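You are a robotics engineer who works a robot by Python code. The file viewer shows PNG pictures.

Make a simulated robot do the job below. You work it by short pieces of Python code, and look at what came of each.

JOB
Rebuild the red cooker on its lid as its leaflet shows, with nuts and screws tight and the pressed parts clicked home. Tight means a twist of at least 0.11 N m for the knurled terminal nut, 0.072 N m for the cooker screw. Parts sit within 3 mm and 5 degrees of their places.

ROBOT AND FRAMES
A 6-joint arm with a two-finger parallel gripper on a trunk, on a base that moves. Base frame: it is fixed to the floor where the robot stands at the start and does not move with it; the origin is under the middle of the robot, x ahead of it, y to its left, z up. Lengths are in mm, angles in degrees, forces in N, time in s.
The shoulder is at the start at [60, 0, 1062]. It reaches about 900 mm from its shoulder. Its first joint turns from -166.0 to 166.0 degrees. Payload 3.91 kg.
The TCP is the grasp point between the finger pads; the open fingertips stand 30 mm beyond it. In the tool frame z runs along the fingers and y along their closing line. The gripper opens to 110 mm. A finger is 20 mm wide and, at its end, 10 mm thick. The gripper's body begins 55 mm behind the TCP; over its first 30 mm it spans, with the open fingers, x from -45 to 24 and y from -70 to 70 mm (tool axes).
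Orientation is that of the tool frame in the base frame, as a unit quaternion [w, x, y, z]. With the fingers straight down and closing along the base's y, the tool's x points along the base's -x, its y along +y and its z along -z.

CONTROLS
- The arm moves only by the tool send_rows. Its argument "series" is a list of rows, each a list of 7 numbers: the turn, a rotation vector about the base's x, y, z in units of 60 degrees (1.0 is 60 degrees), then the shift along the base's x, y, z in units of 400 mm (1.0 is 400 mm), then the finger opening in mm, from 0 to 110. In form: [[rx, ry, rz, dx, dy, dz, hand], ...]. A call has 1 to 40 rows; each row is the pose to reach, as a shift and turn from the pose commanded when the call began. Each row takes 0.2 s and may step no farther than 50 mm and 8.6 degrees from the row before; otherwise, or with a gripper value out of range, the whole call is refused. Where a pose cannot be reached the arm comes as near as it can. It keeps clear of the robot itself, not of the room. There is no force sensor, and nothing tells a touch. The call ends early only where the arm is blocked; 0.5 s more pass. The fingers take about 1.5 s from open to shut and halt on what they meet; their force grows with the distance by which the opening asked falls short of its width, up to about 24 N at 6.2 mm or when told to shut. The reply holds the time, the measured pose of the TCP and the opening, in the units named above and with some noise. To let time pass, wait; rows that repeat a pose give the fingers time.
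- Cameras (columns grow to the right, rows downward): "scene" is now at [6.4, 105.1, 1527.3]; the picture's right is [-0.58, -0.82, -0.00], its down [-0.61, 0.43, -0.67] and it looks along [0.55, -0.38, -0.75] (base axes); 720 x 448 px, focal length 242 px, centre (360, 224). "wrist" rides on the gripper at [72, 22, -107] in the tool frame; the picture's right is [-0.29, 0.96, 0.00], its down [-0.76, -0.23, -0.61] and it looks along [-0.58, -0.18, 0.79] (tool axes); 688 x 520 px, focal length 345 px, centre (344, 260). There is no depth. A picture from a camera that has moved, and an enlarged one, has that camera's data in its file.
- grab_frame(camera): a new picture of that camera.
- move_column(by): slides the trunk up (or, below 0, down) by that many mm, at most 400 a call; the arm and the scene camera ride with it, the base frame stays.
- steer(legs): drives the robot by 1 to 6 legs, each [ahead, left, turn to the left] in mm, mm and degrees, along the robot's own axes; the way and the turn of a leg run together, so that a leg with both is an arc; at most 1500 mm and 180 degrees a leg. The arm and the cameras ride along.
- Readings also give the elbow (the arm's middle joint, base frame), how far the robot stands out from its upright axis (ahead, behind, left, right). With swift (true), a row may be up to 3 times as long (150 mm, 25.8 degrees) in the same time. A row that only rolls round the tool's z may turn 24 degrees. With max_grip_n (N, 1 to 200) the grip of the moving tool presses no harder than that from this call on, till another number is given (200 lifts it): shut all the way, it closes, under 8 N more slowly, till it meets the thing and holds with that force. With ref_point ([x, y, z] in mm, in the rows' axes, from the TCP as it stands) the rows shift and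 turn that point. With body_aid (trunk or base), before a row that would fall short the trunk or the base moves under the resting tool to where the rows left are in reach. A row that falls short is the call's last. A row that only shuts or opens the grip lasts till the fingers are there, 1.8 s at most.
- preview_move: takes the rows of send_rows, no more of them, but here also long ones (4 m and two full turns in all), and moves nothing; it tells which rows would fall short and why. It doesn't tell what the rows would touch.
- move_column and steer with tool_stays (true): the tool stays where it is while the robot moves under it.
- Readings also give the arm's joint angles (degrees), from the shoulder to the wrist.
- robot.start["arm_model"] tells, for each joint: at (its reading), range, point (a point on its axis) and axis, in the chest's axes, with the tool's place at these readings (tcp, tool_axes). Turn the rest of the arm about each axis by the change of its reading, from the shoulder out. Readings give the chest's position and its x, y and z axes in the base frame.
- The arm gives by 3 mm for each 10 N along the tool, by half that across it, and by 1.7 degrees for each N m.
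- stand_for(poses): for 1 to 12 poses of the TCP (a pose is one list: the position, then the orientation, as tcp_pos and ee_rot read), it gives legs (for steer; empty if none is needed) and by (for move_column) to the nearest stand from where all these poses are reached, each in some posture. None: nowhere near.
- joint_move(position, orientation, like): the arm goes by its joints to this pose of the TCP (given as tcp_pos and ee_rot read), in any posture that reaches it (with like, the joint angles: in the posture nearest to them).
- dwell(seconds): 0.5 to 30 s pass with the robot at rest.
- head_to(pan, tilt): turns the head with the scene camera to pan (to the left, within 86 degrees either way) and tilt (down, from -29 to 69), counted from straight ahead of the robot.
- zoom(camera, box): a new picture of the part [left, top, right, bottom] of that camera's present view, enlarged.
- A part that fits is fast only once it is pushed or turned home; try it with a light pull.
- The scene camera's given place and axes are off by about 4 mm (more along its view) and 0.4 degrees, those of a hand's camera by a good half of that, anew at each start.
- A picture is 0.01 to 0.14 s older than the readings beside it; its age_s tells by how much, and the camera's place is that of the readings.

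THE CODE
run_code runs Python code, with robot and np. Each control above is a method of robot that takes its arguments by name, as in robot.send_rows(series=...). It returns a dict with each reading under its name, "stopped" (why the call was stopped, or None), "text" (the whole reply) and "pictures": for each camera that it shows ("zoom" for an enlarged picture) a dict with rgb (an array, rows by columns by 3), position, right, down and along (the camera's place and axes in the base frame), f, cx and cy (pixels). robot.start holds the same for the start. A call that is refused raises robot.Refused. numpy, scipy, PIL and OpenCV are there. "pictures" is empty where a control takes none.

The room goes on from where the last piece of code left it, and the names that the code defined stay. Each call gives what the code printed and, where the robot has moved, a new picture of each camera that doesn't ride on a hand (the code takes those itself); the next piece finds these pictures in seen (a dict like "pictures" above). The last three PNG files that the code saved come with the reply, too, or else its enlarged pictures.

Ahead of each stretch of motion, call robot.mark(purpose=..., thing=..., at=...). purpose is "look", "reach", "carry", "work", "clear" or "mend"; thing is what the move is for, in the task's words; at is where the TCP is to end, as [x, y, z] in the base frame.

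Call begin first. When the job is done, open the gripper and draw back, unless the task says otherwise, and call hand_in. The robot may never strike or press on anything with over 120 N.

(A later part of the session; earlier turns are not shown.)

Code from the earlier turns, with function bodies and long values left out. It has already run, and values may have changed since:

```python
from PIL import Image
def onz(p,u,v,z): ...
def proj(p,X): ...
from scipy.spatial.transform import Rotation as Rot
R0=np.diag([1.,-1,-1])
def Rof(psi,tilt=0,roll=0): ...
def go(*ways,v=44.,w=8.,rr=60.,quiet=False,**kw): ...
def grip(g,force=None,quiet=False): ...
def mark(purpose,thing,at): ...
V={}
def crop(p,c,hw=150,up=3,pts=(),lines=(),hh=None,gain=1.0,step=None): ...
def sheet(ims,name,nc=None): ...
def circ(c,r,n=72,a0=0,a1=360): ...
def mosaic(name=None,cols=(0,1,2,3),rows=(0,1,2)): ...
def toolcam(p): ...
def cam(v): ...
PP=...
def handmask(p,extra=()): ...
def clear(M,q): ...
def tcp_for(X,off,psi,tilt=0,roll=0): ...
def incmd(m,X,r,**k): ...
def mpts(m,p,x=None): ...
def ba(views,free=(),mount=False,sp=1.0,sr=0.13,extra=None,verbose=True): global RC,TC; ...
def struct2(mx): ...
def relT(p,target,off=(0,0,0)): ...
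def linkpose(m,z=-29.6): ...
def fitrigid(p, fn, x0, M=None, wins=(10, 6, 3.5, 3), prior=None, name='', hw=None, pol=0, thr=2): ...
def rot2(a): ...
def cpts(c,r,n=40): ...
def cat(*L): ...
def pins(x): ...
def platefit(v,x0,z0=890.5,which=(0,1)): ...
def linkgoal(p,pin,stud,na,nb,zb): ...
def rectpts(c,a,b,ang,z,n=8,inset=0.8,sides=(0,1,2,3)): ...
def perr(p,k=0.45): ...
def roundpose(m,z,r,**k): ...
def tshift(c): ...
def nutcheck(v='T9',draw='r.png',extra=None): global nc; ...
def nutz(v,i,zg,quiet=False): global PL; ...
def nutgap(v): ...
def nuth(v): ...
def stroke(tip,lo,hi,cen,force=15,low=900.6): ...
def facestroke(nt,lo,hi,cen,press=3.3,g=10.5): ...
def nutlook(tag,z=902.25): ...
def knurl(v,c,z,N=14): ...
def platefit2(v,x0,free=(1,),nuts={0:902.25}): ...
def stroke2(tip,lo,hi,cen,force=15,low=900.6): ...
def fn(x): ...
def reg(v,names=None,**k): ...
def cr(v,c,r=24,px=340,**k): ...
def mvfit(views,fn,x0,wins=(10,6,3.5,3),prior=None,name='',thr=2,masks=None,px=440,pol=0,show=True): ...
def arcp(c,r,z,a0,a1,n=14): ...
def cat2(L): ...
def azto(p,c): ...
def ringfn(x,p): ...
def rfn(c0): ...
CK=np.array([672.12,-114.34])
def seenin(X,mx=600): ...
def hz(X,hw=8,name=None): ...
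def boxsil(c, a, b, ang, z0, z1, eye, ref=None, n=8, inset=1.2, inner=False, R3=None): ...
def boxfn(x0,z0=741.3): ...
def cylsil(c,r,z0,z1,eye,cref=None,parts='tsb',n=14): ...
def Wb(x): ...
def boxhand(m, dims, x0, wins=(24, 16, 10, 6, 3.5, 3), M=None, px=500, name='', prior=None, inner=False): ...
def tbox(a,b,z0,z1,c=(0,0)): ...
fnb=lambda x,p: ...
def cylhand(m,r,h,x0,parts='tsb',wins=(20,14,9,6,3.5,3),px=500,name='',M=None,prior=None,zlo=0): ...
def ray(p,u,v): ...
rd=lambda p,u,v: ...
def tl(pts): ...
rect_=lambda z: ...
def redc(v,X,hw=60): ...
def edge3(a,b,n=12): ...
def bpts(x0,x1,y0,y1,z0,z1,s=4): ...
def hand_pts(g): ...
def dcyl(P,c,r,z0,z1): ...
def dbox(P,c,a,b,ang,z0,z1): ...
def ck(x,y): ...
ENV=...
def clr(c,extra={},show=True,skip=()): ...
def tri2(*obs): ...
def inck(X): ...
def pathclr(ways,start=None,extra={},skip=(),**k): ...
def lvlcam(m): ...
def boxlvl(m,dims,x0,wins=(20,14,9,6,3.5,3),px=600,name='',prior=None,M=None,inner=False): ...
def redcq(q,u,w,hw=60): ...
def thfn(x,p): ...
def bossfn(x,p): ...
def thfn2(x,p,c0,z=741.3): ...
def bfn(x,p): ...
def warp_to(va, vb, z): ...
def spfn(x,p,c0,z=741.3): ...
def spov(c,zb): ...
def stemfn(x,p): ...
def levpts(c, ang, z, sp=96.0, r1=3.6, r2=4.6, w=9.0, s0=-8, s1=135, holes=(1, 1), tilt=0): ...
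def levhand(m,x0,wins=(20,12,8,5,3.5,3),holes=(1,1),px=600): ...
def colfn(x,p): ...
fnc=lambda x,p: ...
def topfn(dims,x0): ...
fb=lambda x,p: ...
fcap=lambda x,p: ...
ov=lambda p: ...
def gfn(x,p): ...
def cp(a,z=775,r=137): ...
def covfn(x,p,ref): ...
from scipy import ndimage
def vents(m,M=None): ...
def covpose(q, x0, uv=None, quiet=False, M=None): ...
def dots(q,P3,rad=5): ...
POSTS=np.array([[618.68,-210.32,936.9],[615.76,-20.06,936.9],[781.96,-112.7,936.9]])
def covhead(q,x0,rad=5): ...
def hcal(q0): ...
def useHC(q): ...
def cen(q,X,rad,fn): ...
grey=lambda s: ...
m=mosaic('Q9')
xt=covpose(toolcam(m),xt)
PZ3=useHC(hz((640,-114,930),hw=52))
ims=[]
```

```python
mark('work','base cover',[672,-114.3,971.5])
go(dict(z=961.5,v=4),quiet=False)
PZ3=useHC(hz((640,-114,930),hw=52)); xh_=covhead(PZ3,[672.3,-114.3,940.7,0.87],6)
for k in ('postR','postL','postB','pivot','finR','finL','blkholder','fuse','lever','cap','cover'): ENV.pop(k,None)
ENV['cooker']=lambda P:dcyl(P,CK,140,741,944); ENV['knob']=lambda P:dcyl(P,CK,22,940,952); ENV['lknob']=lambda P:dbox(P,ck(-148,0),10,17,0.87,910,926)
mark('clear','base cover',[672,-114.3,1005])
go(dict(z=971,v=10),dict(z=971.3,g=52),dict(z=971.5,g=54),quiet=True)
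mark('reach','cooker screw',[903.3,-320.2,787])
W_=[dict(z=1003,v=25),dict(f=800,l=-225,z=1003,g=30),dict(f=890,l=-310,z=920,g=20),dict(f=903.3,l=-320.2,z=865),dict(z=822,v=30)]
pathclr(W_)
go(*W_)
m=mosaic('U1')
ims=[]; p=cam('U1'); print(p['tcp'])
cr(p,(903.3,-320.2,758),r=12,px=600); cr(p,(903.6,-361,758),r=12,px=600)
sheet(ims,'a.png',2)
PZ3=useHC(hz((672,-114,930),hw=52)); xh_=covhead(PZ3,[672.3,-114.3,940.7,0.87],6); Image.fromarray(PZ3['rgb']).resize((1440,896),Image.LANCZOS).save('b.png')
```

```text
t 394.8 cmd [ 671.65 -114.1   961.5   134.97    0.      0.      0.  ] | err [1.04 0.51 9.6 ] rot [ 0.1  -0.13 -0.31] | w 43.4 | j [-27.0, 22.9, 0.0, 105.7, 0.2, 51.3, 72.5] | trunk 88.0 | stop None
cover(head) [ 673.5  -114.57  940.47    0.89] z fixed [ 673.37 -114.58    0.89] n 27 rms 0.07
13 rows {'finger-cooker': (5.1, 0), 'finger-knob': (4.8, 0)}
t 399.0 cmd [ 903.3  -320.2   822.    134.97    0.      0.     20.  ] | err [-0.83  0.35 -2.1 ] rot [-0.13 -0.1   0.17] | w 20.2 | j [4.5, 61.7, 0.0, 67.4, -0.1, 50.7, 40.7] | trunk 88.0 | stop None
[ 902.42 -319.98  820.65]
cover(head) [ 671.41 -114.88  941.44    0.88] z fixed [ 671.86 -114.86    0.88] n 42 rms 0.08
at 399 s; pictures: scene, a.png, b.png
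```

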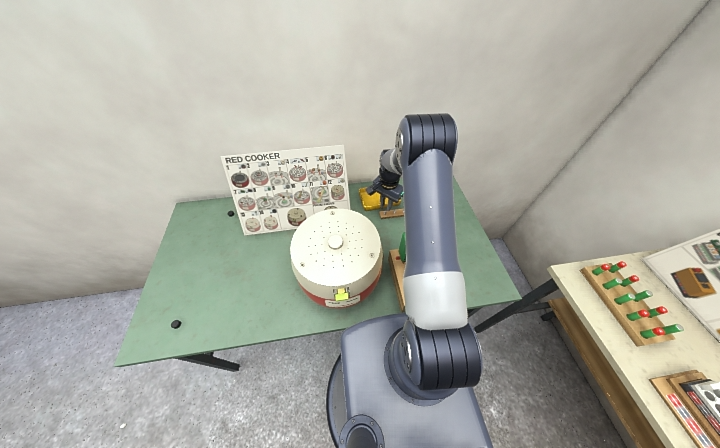

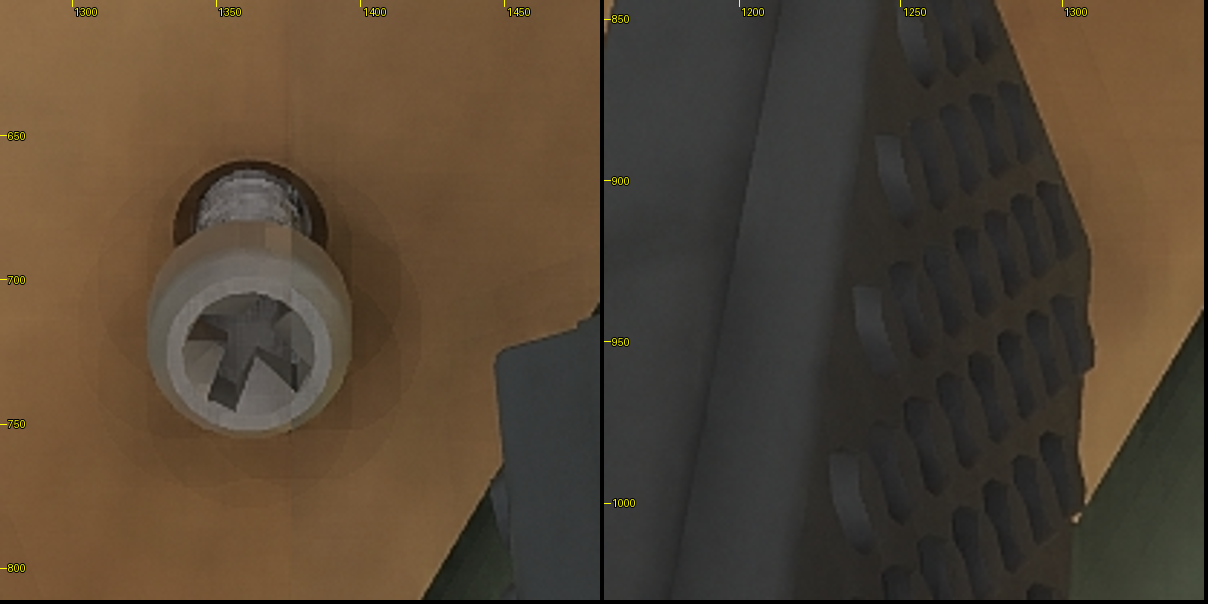

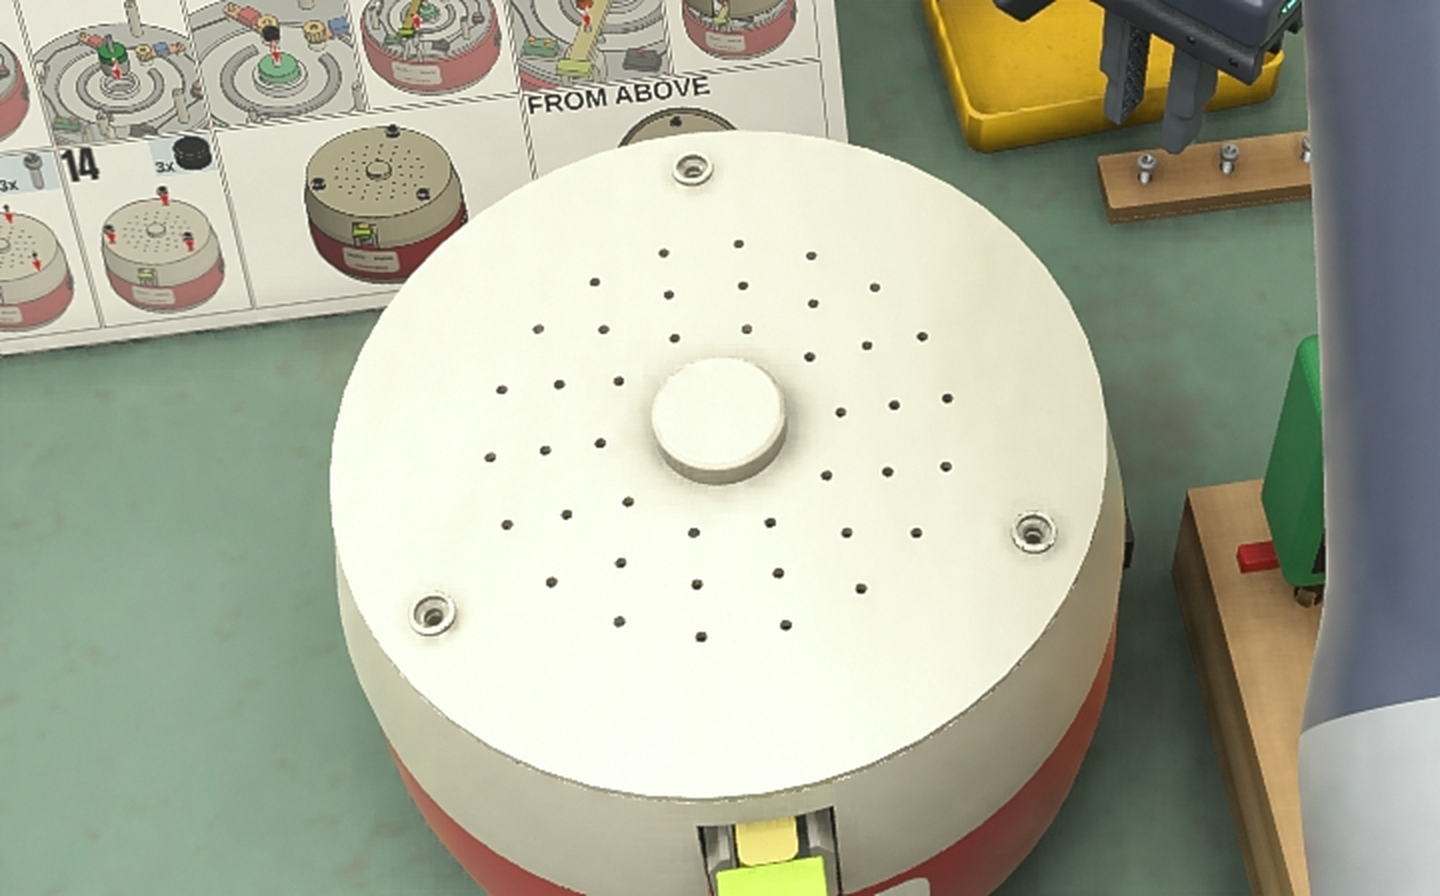

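```python
pU=cam('U1'); pN=cam('N'); pG=cam('G4')
print(tri2((pU,1361.5,727),(pN,1361.7,823.5),(pG,841.5,1195.5)))
print(tri2((pU,1362,684),(pN,1362,801),(pG,853.5,1164)))
def scfn(x,p,c0,hh=4.2):
    c=x[:2]; e=p['position']; zt=x[2]
    return cat2([arcp(c,x[4],zt,0,345,24),cylsil(c,x[3],zt-x[5],zt-1.2,e,cref=c0,parts='tsb',n=14)])
ims=[]
X,_=tri2((pU,1361.5,727),(pN,1361.7,823.5),(pG,841.5,1195.5)); c=onz(pU,1361.5,727,X[2])
x=mvfit(['U1'],lambda x,p:scfn([x[0],x[1],X[2],x[2],x[3],x[4]],p,c[:2]),[c[0],c[1],4.4,3.55,4.5],wins=(4,3,2),name='screw',px=600)
sheet(ims,'a.png',1)
```

```text
(array([ 900.94, -320.07,  765.68]), [4.3, 2.2, 4.3])
(array([ 900.78, -320.12,  752.79]), [2.0, 1.7, 2.7])
screw [ 900.84 -320.54    4.55    3.65    4.05] inl 59/60 med 0.12
at 399 s; pictures: a.png
```

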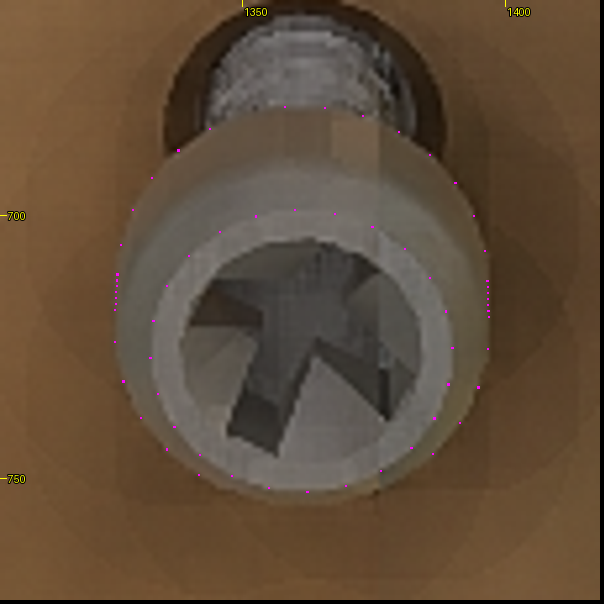

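```python
go(dict(f=901.3,l=-320.6,z=791.3,g=17,v=22))
m=mosaic('U2',cols=(1,2),rows=(1,))
def schand(m,x0,wins=(16,10,6,3.5,2.5),px=500,M=None):
    q=toolcam(m); u,v=proj(q,np.array(x0,float))
    return mvfit([q],lambda x,p:scfn([x[0],x[1],x[2],4.55,3.65,4.05],p,x0[:2]),x0,wins=wins,masks=[handmask(m) if M is None else M],name='screw in hand',px=px)
q=toolcam(m); ims=[crop(q,np.array([0,0,-28.]),hw=100,up=3,step=20,lines=[(scfn([0,0,-25.6,4.55,3.65,4.05],q,(0,0))[0],0)])]
sheet(ims,'a.png',1)
```

```text
t 400.0 cmd [ 901.3  -320.6   791.3   134.97    0.      0.     17.  ] | err [ 0.36  1.24 -0.7 ] rot [-0.11  0.02  0.17] | w 17.4 | j [4.4, 64.9, 0.0, 67.3, -0.2, 47.7, 40.8] | trunk 88.0 | stop None
at 400 s; pictures: scene, a.png
```

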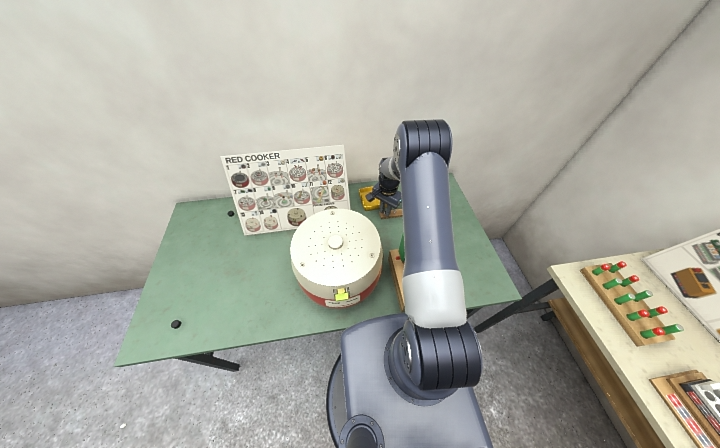

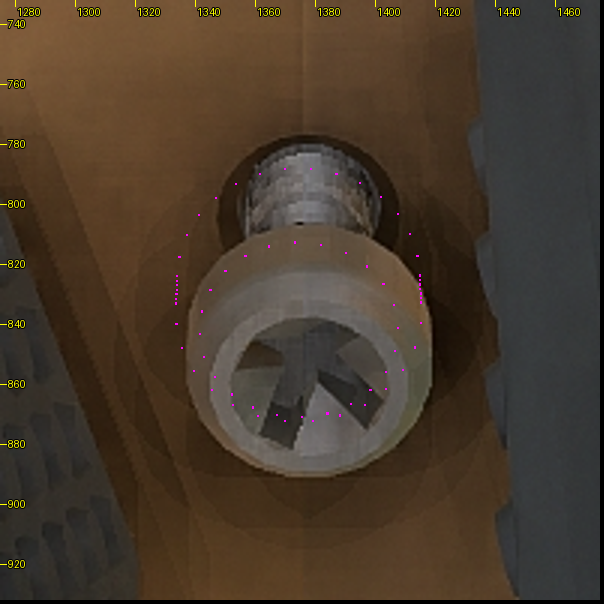

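```python
ims=[]
x=schand(m,[-1.9,0.3,-24.6],wins=(6,4,2.5)); 
q=toolcam(m)
xx=mvfit([q],lambda x,p:arcp(x[:2],x[2],-37.3,-100,130,20),[-1.5,0.3,3.6],wins=(8,5,3),masks=[handmask(m)],name='wood hole',px=500)
sheet(ims,'a.png',2)
```

```text
screw in hand [ -1.43   0.03 -23.84] inl 59/62 med 0.21
wood hole [-1.34  0.36  3.22] inl 13/14 med 0.27
at 400 s; pictures: a.png
```

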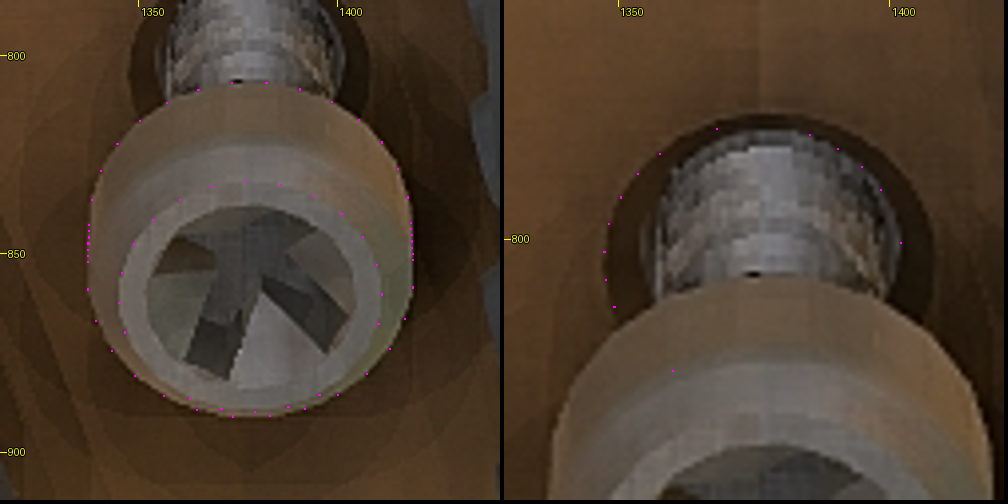

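```python
go(dict(d=tshift([-1.4,0,0.8]),g=13),quiet=True)
grip(0)
m=mosaic('U3',cols=(1,2),rows=(1,))
q=toolcam(m); ims=[crop(q,np.array([0,0,-30.]),hw=100,up=3,step=20,lines=[(scfn([0,0,-25.3,4.55,3.65,4.05],q,(0,0))[0],0)])]
sheet(ims,'a.png',1)
```

```text
t 401.5 cmd [ 902.29 -321.59  792.1   134.97    0.      0.      0.  ] | err [ 0.18  1.74 -0.4 ] rot [-0.23  0.04  0.26] | w 8.0 | j [4.6, 65.0, 0.0, 66.7, -0.2, 48.3, 40.8] | trunk 88.0 | stop None
at 402 s; pictures: scene, a.png
```

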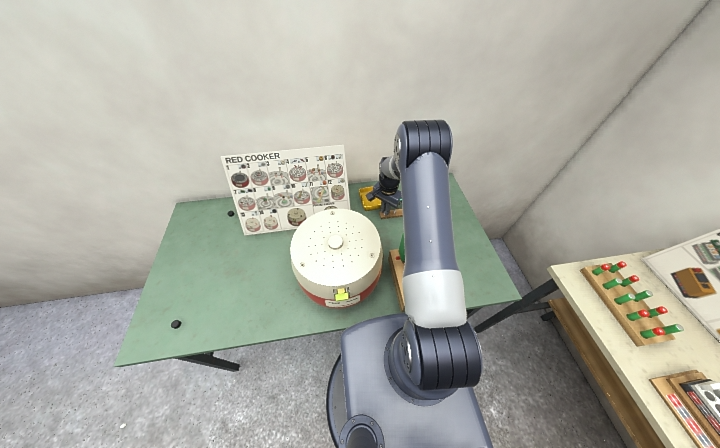

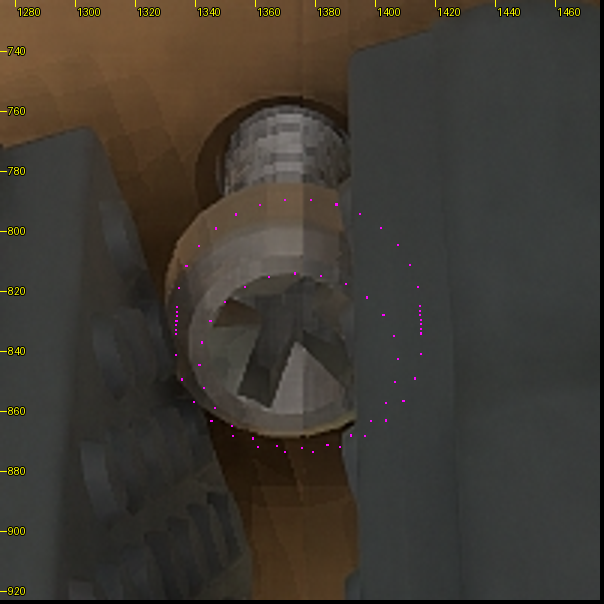

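```python
COV=np.array([672.15,-114.7,940.7,0.88])
def hole(k): a=np.radians(COV[3]+120*k); return np.r_[COV[:2]+109.85*np.array([np.cos(a),np.sin(a)]),COV[2]]
print([hole(k) for k in range(3)])
H0=hole(0); mark('carry','cooker screw',[H0[0],H0[1],975])
W_=[dict(z=815,v=12),dict(z=870,v=35),dict(f=875,l=-275,z=970),dict(f=830,l=-195,z=1015),dict(f=H0[0]+0.5,l=H0[1]-3,z=1015),dict(f=H0[0]+0.5,l=H0[1]-0.3,z=1002,v=14)]
pathclr(W_)
go(*W_)
m=mosaic('U4')
def vreg(v,quiet=False):
    # camera and TCP in W from the cover's vents
    m=V[v]; c=m['C']; R=Rof(*c[3:6]); rel=R0@(R.T@(COV[:3]-c[:3])); q=toolcam(m)
    x=covpose(q,[*rel,COV[3]-c[3],0,0],quiet=quiet)
    Rtc=(Rot.from_rotvec(np.radians([x[4],x[5],0]))*Rot.from_euler('z',x[3],degrees=True)).as_matrix()  # cover -> toolcam
    Rwt=Rot.from_euler('z',COV[3],degrees=True).as_matrix()@Rtc.T
    tcp=COV[:3]-Rwt@x[:3]; p=dict(m); p.update(position=tcp+Rwt@q['position'],right=Rwt@q['right'],down=Rwt@q['down'],along=Rwt@q['along'],tcp=tcp,R=Rwt@R0)
    rv=np.degrees(Rot.from_matrix(p['R']@R.T).as_rotvec()); p['rot']=rv
    if not quiet: print(v,'tcp',np.round(tcp,2),'true-cmd',np.round(tcp-c[:3],2),'rot',np.round(rv,2))
    return p
Image.fromarray(m['rgb']).resize((1376,780)).save('b.png')
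q=toolcam(m); ims=[crop(q,np.array([0,0,-40.]),hw=120,up=3.5,step=20,lines=[(scfn([0,0,-25.3,4.55,3.65,4.05],q,(0,0))[0],0),(cylsil((0,0),2.5,-49.5,-30,q['position'],parts='sb')[0],0)])]
sheet(ims,'a.png',1)
p=vreg('U4')
```

```text
[array([ 781.99, -113.01,  940.7 ]), array([615.77, -20.42, 940.7 ]), array([ 618.69, -210.67,  940.7 ])]
13 rows {'finger-table': (24.7, 0), 'finger-cooker': (28.0, 12)}
t 404.5 cmd [ 782.49 -113.31 1002.    134.97    0.      0.      0.  ] | err [ 0.76 -0.51  0.2 ] rot [-0.23  0.04  0.26] | w 7.9 | j [-21.1, 32.8, 0.0, 83.9, -0.2, 63.4, 66.3] | trunk 88.0 | stop None
cover [  76.89   78.62  -60.08 -134.46   -0.31   -0.1 ] n 19 rms 0.04
U4 tcp [ 782.26 -112.51 1000.48] true-cmd [-0.23  0.8  -1.52] rot [-0.29  0.15  0.37]
at 405 s; pictures: scene, b.png, a.png
```

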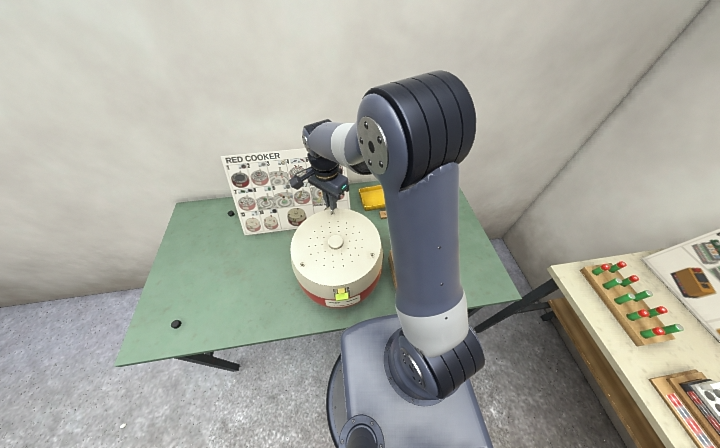

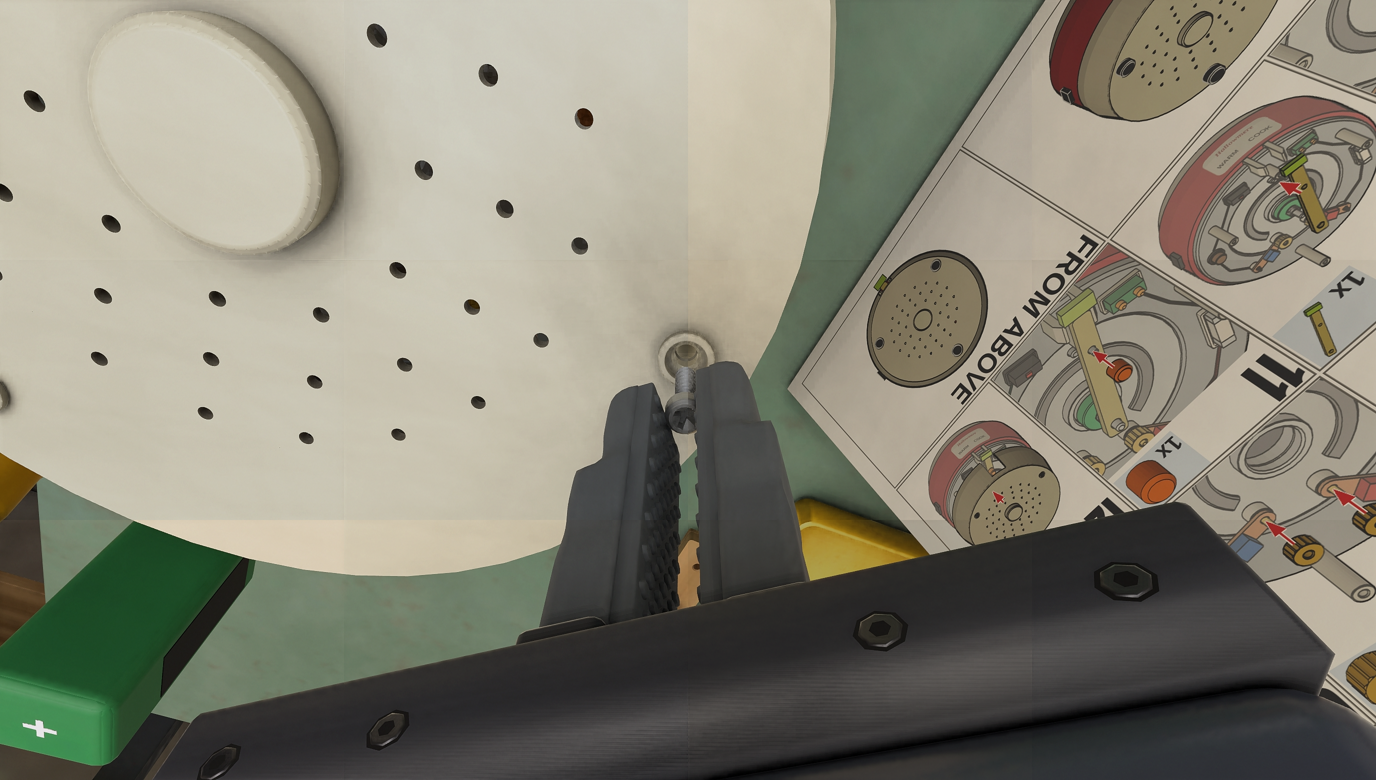

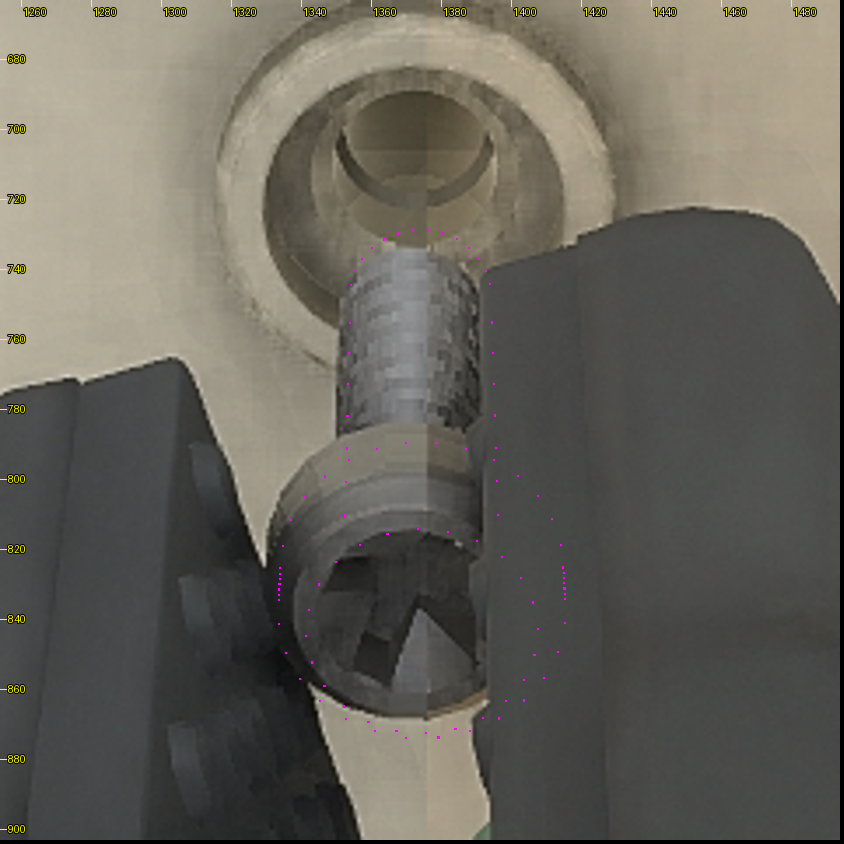

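```python
off=np.array([0.7,-0.2,47.0]); print(relT(p,H0,off))
T=tcp_for(H0,off,134.97); e=perr(p); print(T,e)
go(dict(f=T[0]-e[0],l=T[1]-e[1],z=T[2]+2.8,v=6))
m=mosaic('U5'); p=vreg('U5'); print(relT(p,H0,off))
ims=[crop(p,H0+[0,0,8],hw=100,up=3.5,step=20,lines=[(circ(H0,3.0,30),0),(circ(H0+[0,0,3],5.57,40),0)])]
sheet(ims,'a.png',1)
```

```text
[  0.49  -0.61 -12.78]
[ 782.62 -113.37  987.7 ] [-0.27  0.36 -0.58]
t 405.6 cmd [ 782.89 -113.73  990.5   134.97    0.      0.      0.  ] | err [ 1.77  0.86 -1.4 ] rot [-0.23  0.04  0.26] | w 7.9 | j [-21.0, 33.9, 0.0, 84.5, -0.2, 61.8, 66.2] | trunk 88.0 | stop None
cover [  77.87   79.18  -49.05 -134.48   -0.32   -0.08] n 18 rms 0.04
U5 tcp [ 783.34 -112.83  989.42] true-cmd [ 0.45  0.89 -1.08] rot [-0.28  0.16  0.39]
[-0.58 -0.3  -1.72]
at 406 s; pictures: scene, a.png
```

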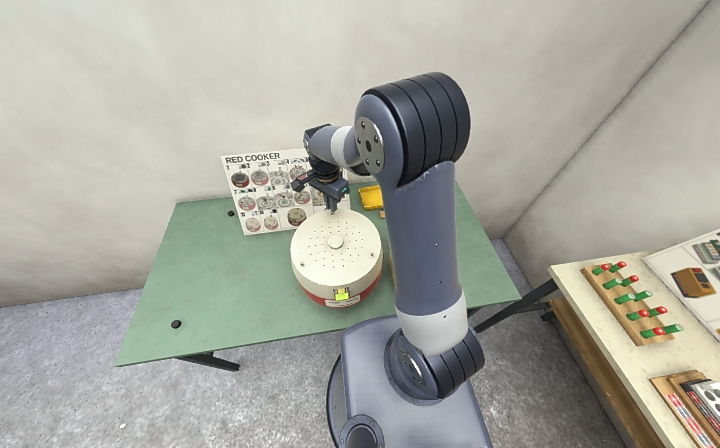

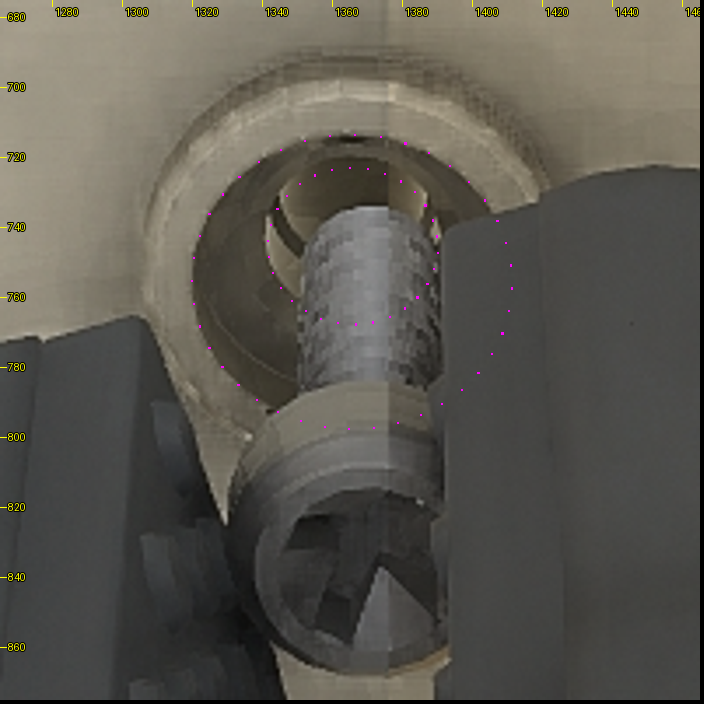

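```python
go(dict(d=[-0.55,-0.2,-0.5],v=3),dict(z=983.5,v=2.5))
m=mosaic('U6'); p=vreg('U6'); print(relT(p,H0,off))
ims=[crop(p,H0+[0,0,8],hw=100,up=3.5,step=20,lines=[(circ(H0,3.0,30),0),(circ(H0+[0,0,3],5.57,40),0)])]
sheet(ims,'a.png',1)
```

```text
t 407.0 cmd [ 782.34 -113.93  983.5   134.97    0.      0.      0.  ] | err [ 0.37 -0.61 -1.  ] rot [-0.23  0.04  0.26] | w 7.9 | j [-20.8, 34.3, 0.0, 85.2, -0.2, 60.6, 66.1] | trunk 88.0 | stop None
cover [  78.1    77.62  -42.   -134.49   -0.3    -0.11] n 19 rms 0.04
U6 tcp [ 782.36 -114.11  982.45] true-cmd [ 0.02 -0.19 -1.05] rot [-0.29  0.13  0.4 ]
[0.37 0.99 5.25]
at 407 s; pictures: scene, a.png
```

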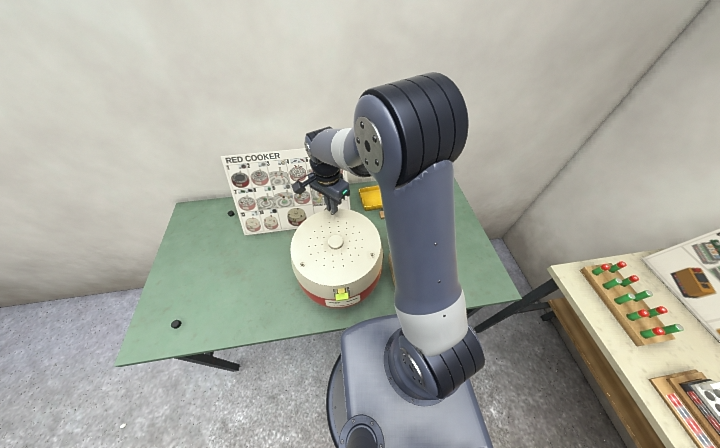

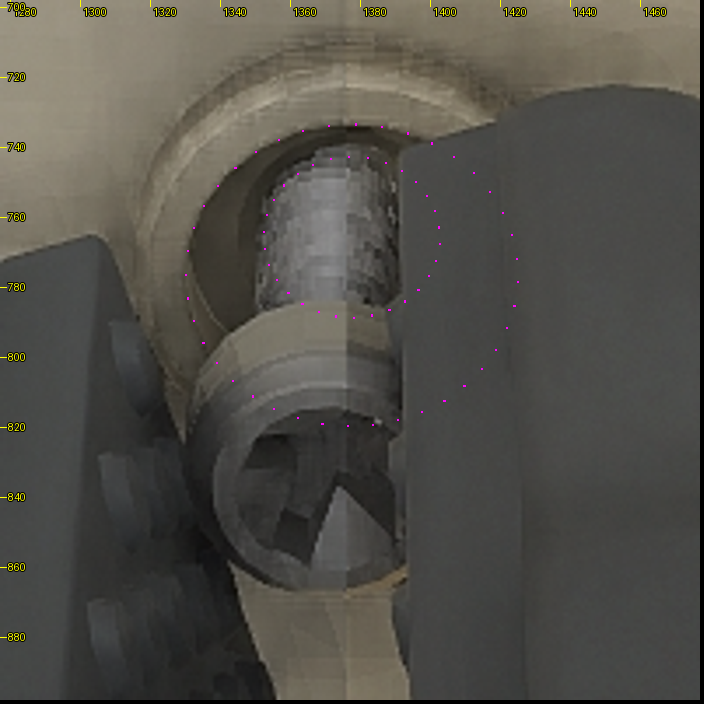

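```python
go(dict(d=[0.3,0.65,-2],v=2.5),dict(z=978,v=2.5))
m=mosaic('U7'); p=vreg('U7'); print(relT(p,H0,off))
ims=[crop(p,H0+[0,0,8],hw=100,up=3.5,step=20,lines=[(circ(H0,3.0,30),0),(circ(H0+[0,0,3],5.57,40),0)])]
sheet(ims,'a.png',1)
```

```text
t 408.0 cmd [ 782.64 -113.28  978.    134.97    0.      0.      0.  ] | err [ 2.21 -0.17  1.4 ] rot [-0.23  0.04  0.26] | w 7.9 | j [-21.0, 34.9, 0.0, 85.1, -0.2, 60.1, 66.2] | trunk 88.0 | stop None
cover [  78.05   79.03  -37.56 -134.5    -0.33   -0.13] n 18 rms 0.04
U7 tcp [ 783.31 -113.05  977.98] true-cmd [ 0.67  0.23 -0.02] rot [-0.33  0.14  0.41]
[-0.57 -0.04  9.72]
at 408 s; pictures: scene, a.png
```

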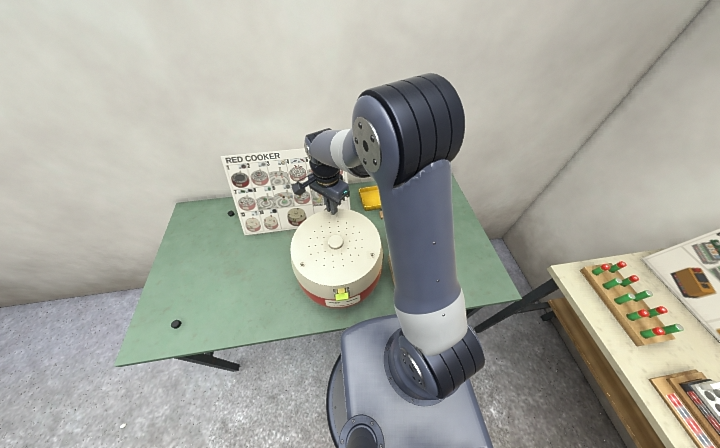

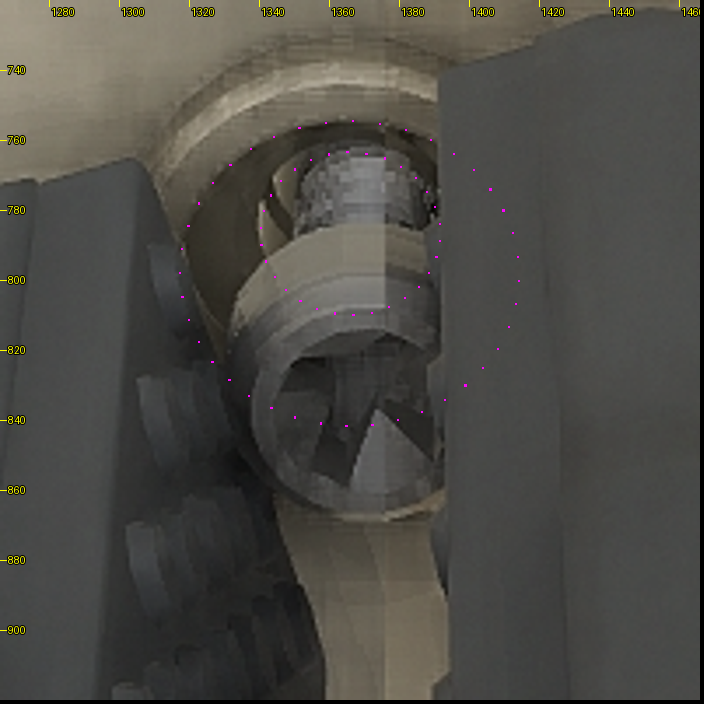

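```python
go(dict(d=[-0.3,0,-2.5],v=2))
m=mosaic('U8'); p=vreg('U8'); print(relT(p,H0,off))
ims=[crop(p,H0+[0,0,8],hw=100,up=3.5,step=20,lines=[(circ(H0,3.0,30),0),(circ(H0+[0,0,3],5.57,40),0)])]
sheet(ims,'a.png',1)
```

```text
t 408.9 cmd [ 782.34 -113.28  975.5   134.97    0.      0.      0.  ] | err [ 1.84 -0.63 -1.4 ] rot [-0.36 -0.06  0.1 ] | w 8.0 | j [-21.0, 35.1, 0.0, 85.4, -0.3, 59.5, 66.3] | trunk 88.0 | stop None
cover [  77.66   78.84  -34.13 -134.35   -0.3    -0.16] n 18 rms 0.04
U8 tcp [ 782.87 -113.23  974.64] true-cmd [ 0.53  0.05 -0.86] rot [-0.32  0.1   0.26]
[-0.16  0.13 13.06]
at 409 s; pictures: scene, a.png
```

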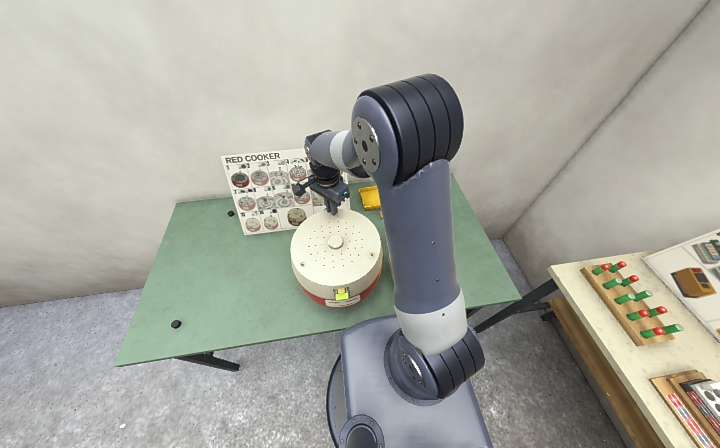

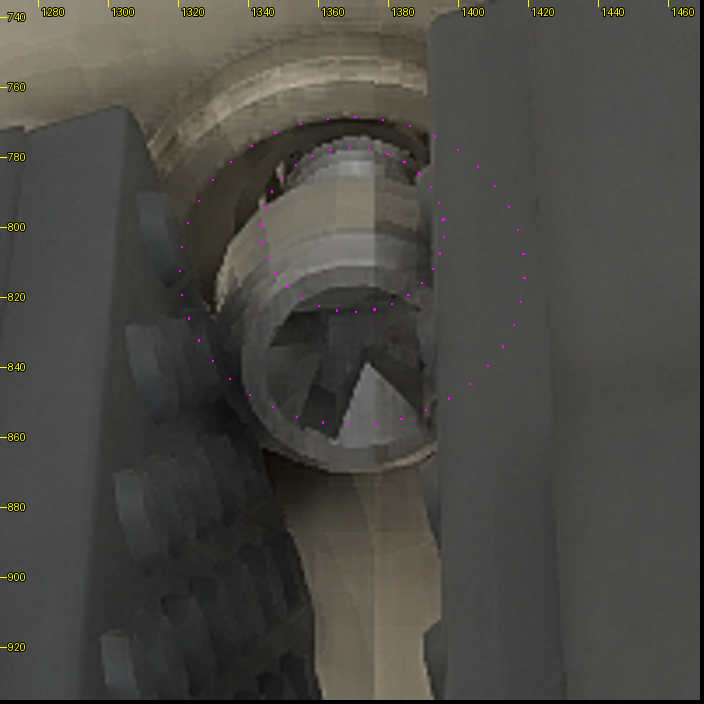

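```python
mark('clear','cooker screw',[782.3,-113.3,1000])
go(dict(g=15,z=975.6),dict(g=17,z=975.8),dict(z=992,g=20,v=12),quiet=True)
m=mosaic('U9'); p=vreg('U9')
def screwz(p,k,z0=948.5,px=500,wins=(14,9,6,3.5,2.5),fix=False):
    h=hole(k); fn=lambda x,p:cat2([arcp(x[:2],3.65,x[2],0,345,24),cylsil(x[:2],4.55,x[2]-4.05,x[2]-1.2,p['position'],cref=h[:2],parts='t',n=14)])
    return mvfit([p],fn,[h[0],h[1],z0],wins=wins,masks=[handmask(p)],name='screw %d'%k,px=px,prior=[0.3,0.3,9] if not fix else [.01,.01,9])
ims=[crop(p,H0+[0,0,5],hw=70,up=5,step=20,lines=[(circ(H0+[0,0,3],5.57,40),0)])]
x=screwz(p,0,px=700)
sheet(ims,'a.png',2)
```

```text
cover [  76.55   78.49  -51.14 -134.37   -0.07    0.09] n 21 rms 0.04
U9 tcp [ 781.88 -112.86  991.62] true-cmd [-0.46  0.41 -0.38] rot [0.01 0.12 0.28]
screw 0 [ 781.98 -113.39  949.23] inl 19/27 med 0.55
at 410 s; pictures: scene, a.png
```

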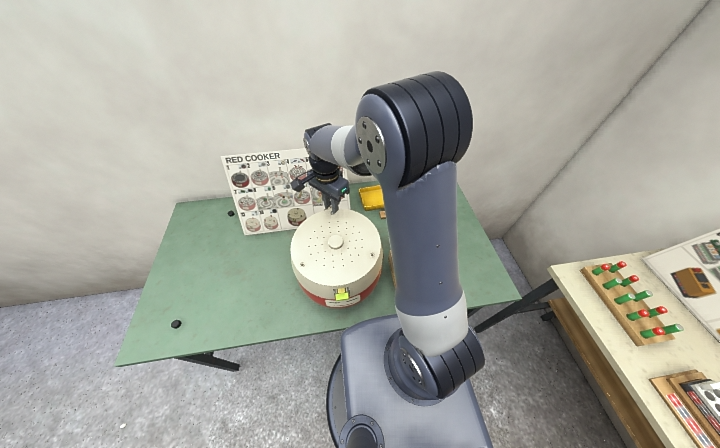

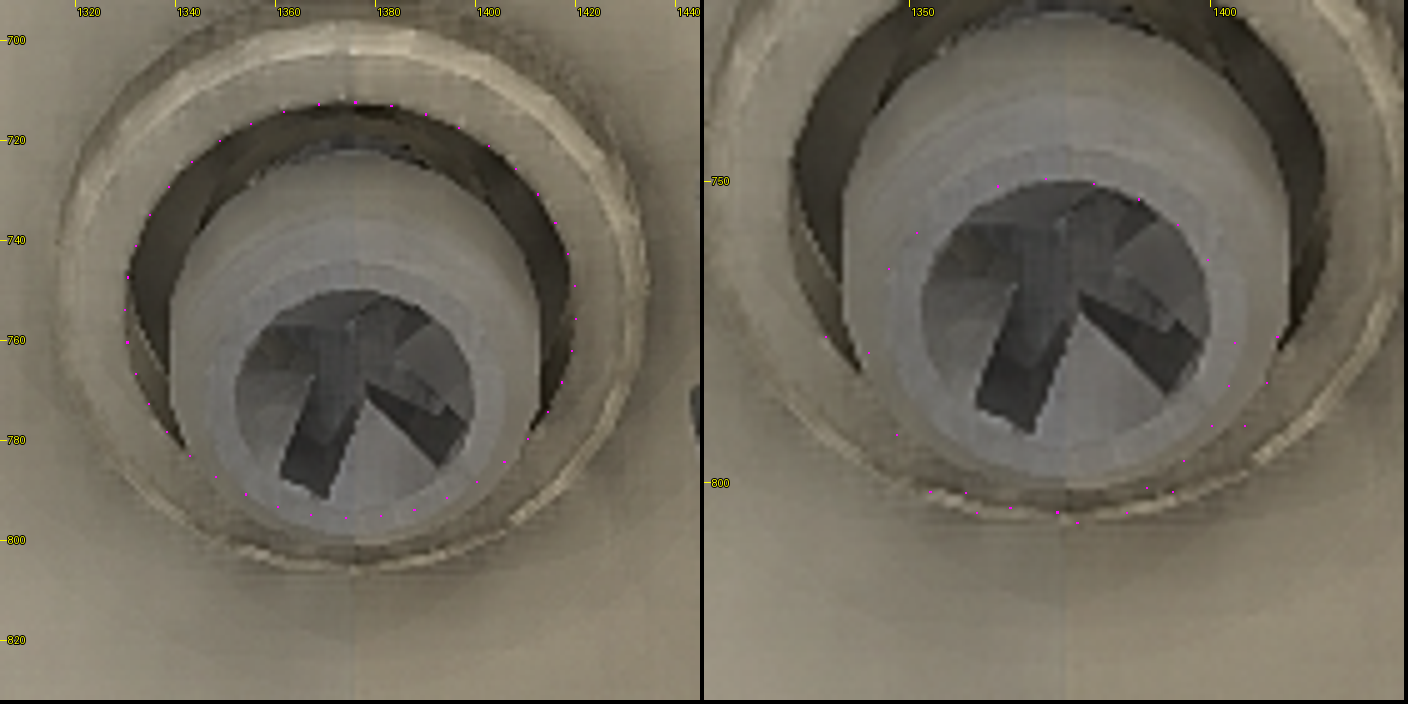

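```python
def schead(v,X0,zt=766.2,px=500):
    p=cam(v); u,w=proj(p,np.array([X0[0],X0[1],zt])); r=45
    sub=p['rgb'][int(w)-r:int(w)+r+25,int(u)-r-10:int(u)+r+10].astype(float); k=(sub[...,2]>0.8*sub[...,0]); k=ndimage.binary_opening(k,iterations=2)
    yy,xx=np.nonzero(k); vb=yy.max()+int(w)-r; uc=xx[yy>yy.max()-35].mean()+int(u)-r-10
    c=onz(p,uc,vb-24,zt)
    return mvfit([v],lambda x,p:scfn([x[0],x[1],zt,4.55,3.65,4.05],p,c[:2]),c[:2],wins=(6,4,2.5),name='head',px=px)
mark('reach','cooker screw',[902.3,-361.5,791.7])
W_=[dict(z=1002,v=20),dict(f=830,l=-215,z=1002),dict(f=893,l=-345,z=915),dict(f=902.3,l=-361.5,z=865),dict(z=820,v=30)]
pathclr(W_)
go(*W_)
m=mosaic('V1',cols=(1,2),rows=(0,1)); ims=[]
s2=schead('V1',(902.3,-361.5)); print(cam('V1')['tcp'])
sheet(ims,'a.png',1)
```

```text
12 rows {'finger-cooker': (23.6, 0)}
t 413.8 cmd [ 902.3  -361.5   820.    134.97    0.      0.     20.  ] | err [ 3.28 -2.11 -1.  ] rot [ 0.11 -0.02  0.26] | w 19.8 | j [9.0, 62.8, 0.0, 65.1, 0.2, 52.1, 36.1] | trunk 88.0 | stop None
head [ 900.34 -360.23] inl 59/59 med 0.24
[ 904.22 -362.88  819.55]
at 414 s; pictures: scene, a.png
```

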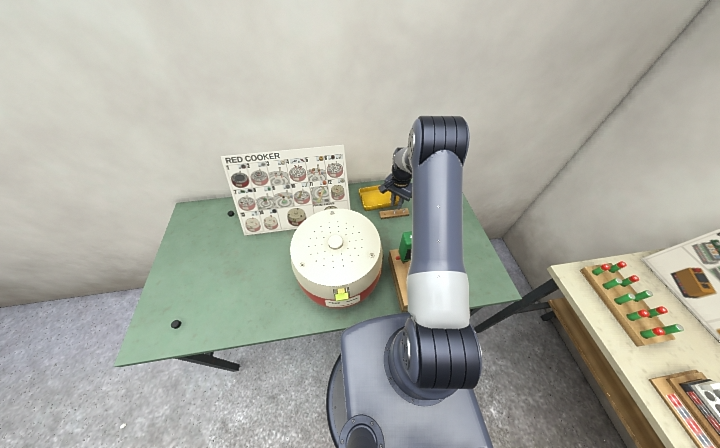

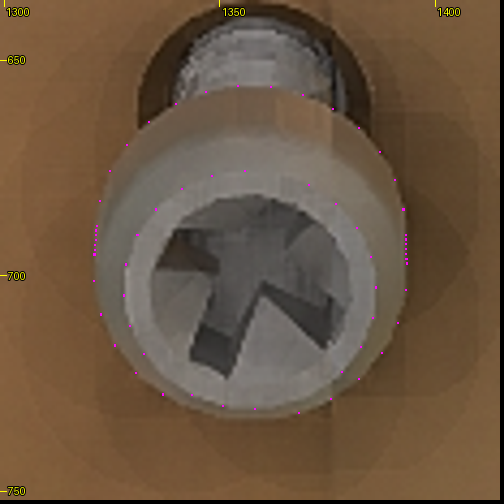

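```python
go(dict(f=900.9,l=-360.5,z=791.8,g=17,v=18))
m=mosaic('V2',cols=(1,2),rows=(1,))
def schand2(m,zt=-25.0,px=500):
    q=toolcam(m); u,w=proj(q,np.array([0,0,zt])); r=50
    sub=q['rgb'][int(w)-r:int(w)+r+30,int(u)-r:int(u)+r].astype(float); k=(sub[...,2]>0.8*sub[...,0])&(sub.mean(2)>68); k=ndimage.binary_opening(k,iterations=2)
    lab,n=ndimage.label(ndimage.binary_fill_holes(k)); j=np.argmax(np.bincount(lab.ravel())[1:])+1
    yy,xx=np.nonzero(lab==j); vb=yy.max()+int(w)-r; uc=xx[yy>yy.max()-35].mean()+int(u)-r
    c=onz(q,uc,vb-28,zt)
    return schand(m,[c[0],c[1],zt],wins=(8,5,3.5,2.5),px=px)
ims=[]; x=schand2(m); sheet(ims,'a.png',1)
```

```text
t 414.9 cmd [ 900.9  -360.5   791.8   134.97    0.      0.     17.  ] | err [ 2.95  0.05 -1.5 ] rot [0.13 0.1  0.26] | w 17.1 | j [8.8, 65.6, 0.0, 65.4, 0.1, 49.2, 36.4] | trunk 88.0 | stop None
screw in hand [  0.04   0.04 -25.16] inl 59/61 med 0.23
at 415 s; pictures: scene, a.png
```

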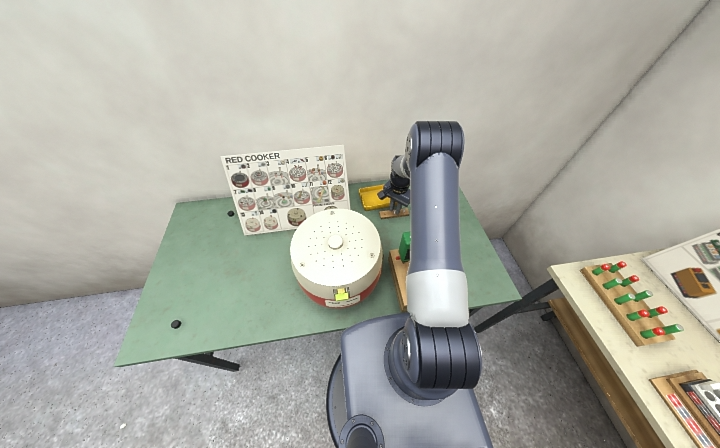

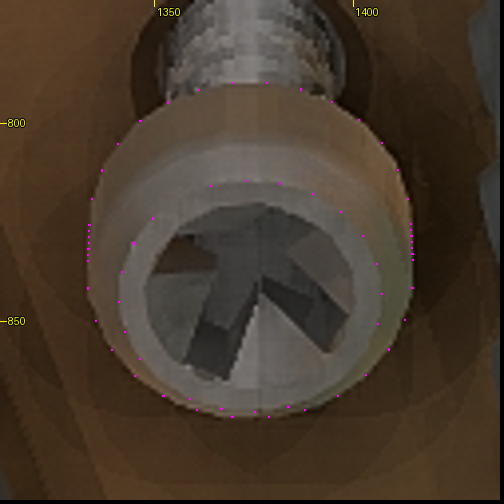

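```python
grip(0)
H1=hole(1); mark('carry','cooker screw',[H1[0],H1[1],975])
W_=[dict(z=815,v=12),dict(z=870,v=35),dict(f=868,l=-310,z=975),dict(f=810,l=-245,z=1020),dict(f=625,l=-31,z=1020),dict(f=H1[0]+0.2,l=H1[1]-0.3,z=1010,v=20),dict(z=996,v=12)]
pathclr(W_)
go(*W_)
m=mosaic('V3'); p=vreg('V3')
q=toolcam(m)
def heldfit(m,px=600):
    q=toolcam(m); M=np.zeros(m['rgb'].shape[:2],np.uint8); M[:,1391:]=1
    def fn(x,p):
        e=p['position']; a=azto(p,(0,0))
        return cat2([arcp(x[:2],2.9,-25.2,0,345,24),arcp(x[:2],4.55,-29.25,a-70,a+70,14),arcp(x[:2],4.55,-26.4,a+140,a+220,8)])
    return mvfit([q],fn,[0.2,0.15],wins=(8,5,3),masks=[M],name='held head',px=px)
ims=[]; xs_=heldfit(m)
off=np.array([xs_[0],-xs_[1],47.0]); print(relT(p,H1,off))
ims.append(crop(p,H1+[0,0,10],hw=100,up=3,step=20,lines=[(circ(H1,3.0,30),0),(circ(H1+[0,0,3],5.57,40),0),(cylsil((p['tcp']+p['R']@off)[:2],2.5,p['tcp'][2]-46.4,p['tcp'][2]-30,p['position'],parts='sb')[0],0)]))
sheet(ims,'a.png',2)
```

```text
t 415.5 cmd [ 900.9  -360.5   791.8   134.97    0.      0.      0.  ] | err [ 2.73  0.5  -1.4 ] rot [ 0.06 -0.36  0.17] | w 8.0 | j [8.7, 65.3, 0.0, 66.0, 0.1, 48.4, 36.4] | trunk 88.0 | stop None
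19 rows {'finger-table': (24.2, 0), 'finger-cooker': (22.0, 18)}
t 420.2 cmd [615.97 -20.72 996.   134.97   0.     0.     0.  ] | err [ 0.87  0.   -0.1 ] rot [0.02 0.11 0.1 ] | w 7.9 | j [-44.4, 21.3, 0.0, 102.4, 0.1, 56.3, 89.5] | trunk 88.0 | stop None
cover [-105.6    27.26  -53.32 -133.65   -0.95    0.91] n 3 rms 0.00
V3 tcp [618.78 -20.28 995.24] true-cmd [ 2.81  0.44 -0.76] rot [-0.02  1.32 -0.44]
held head [-0.47  0.11] inl 30/31 med 0.28
[-2.18  0.29 -7.54]
at 420 s; pictures: scene, a.png
```

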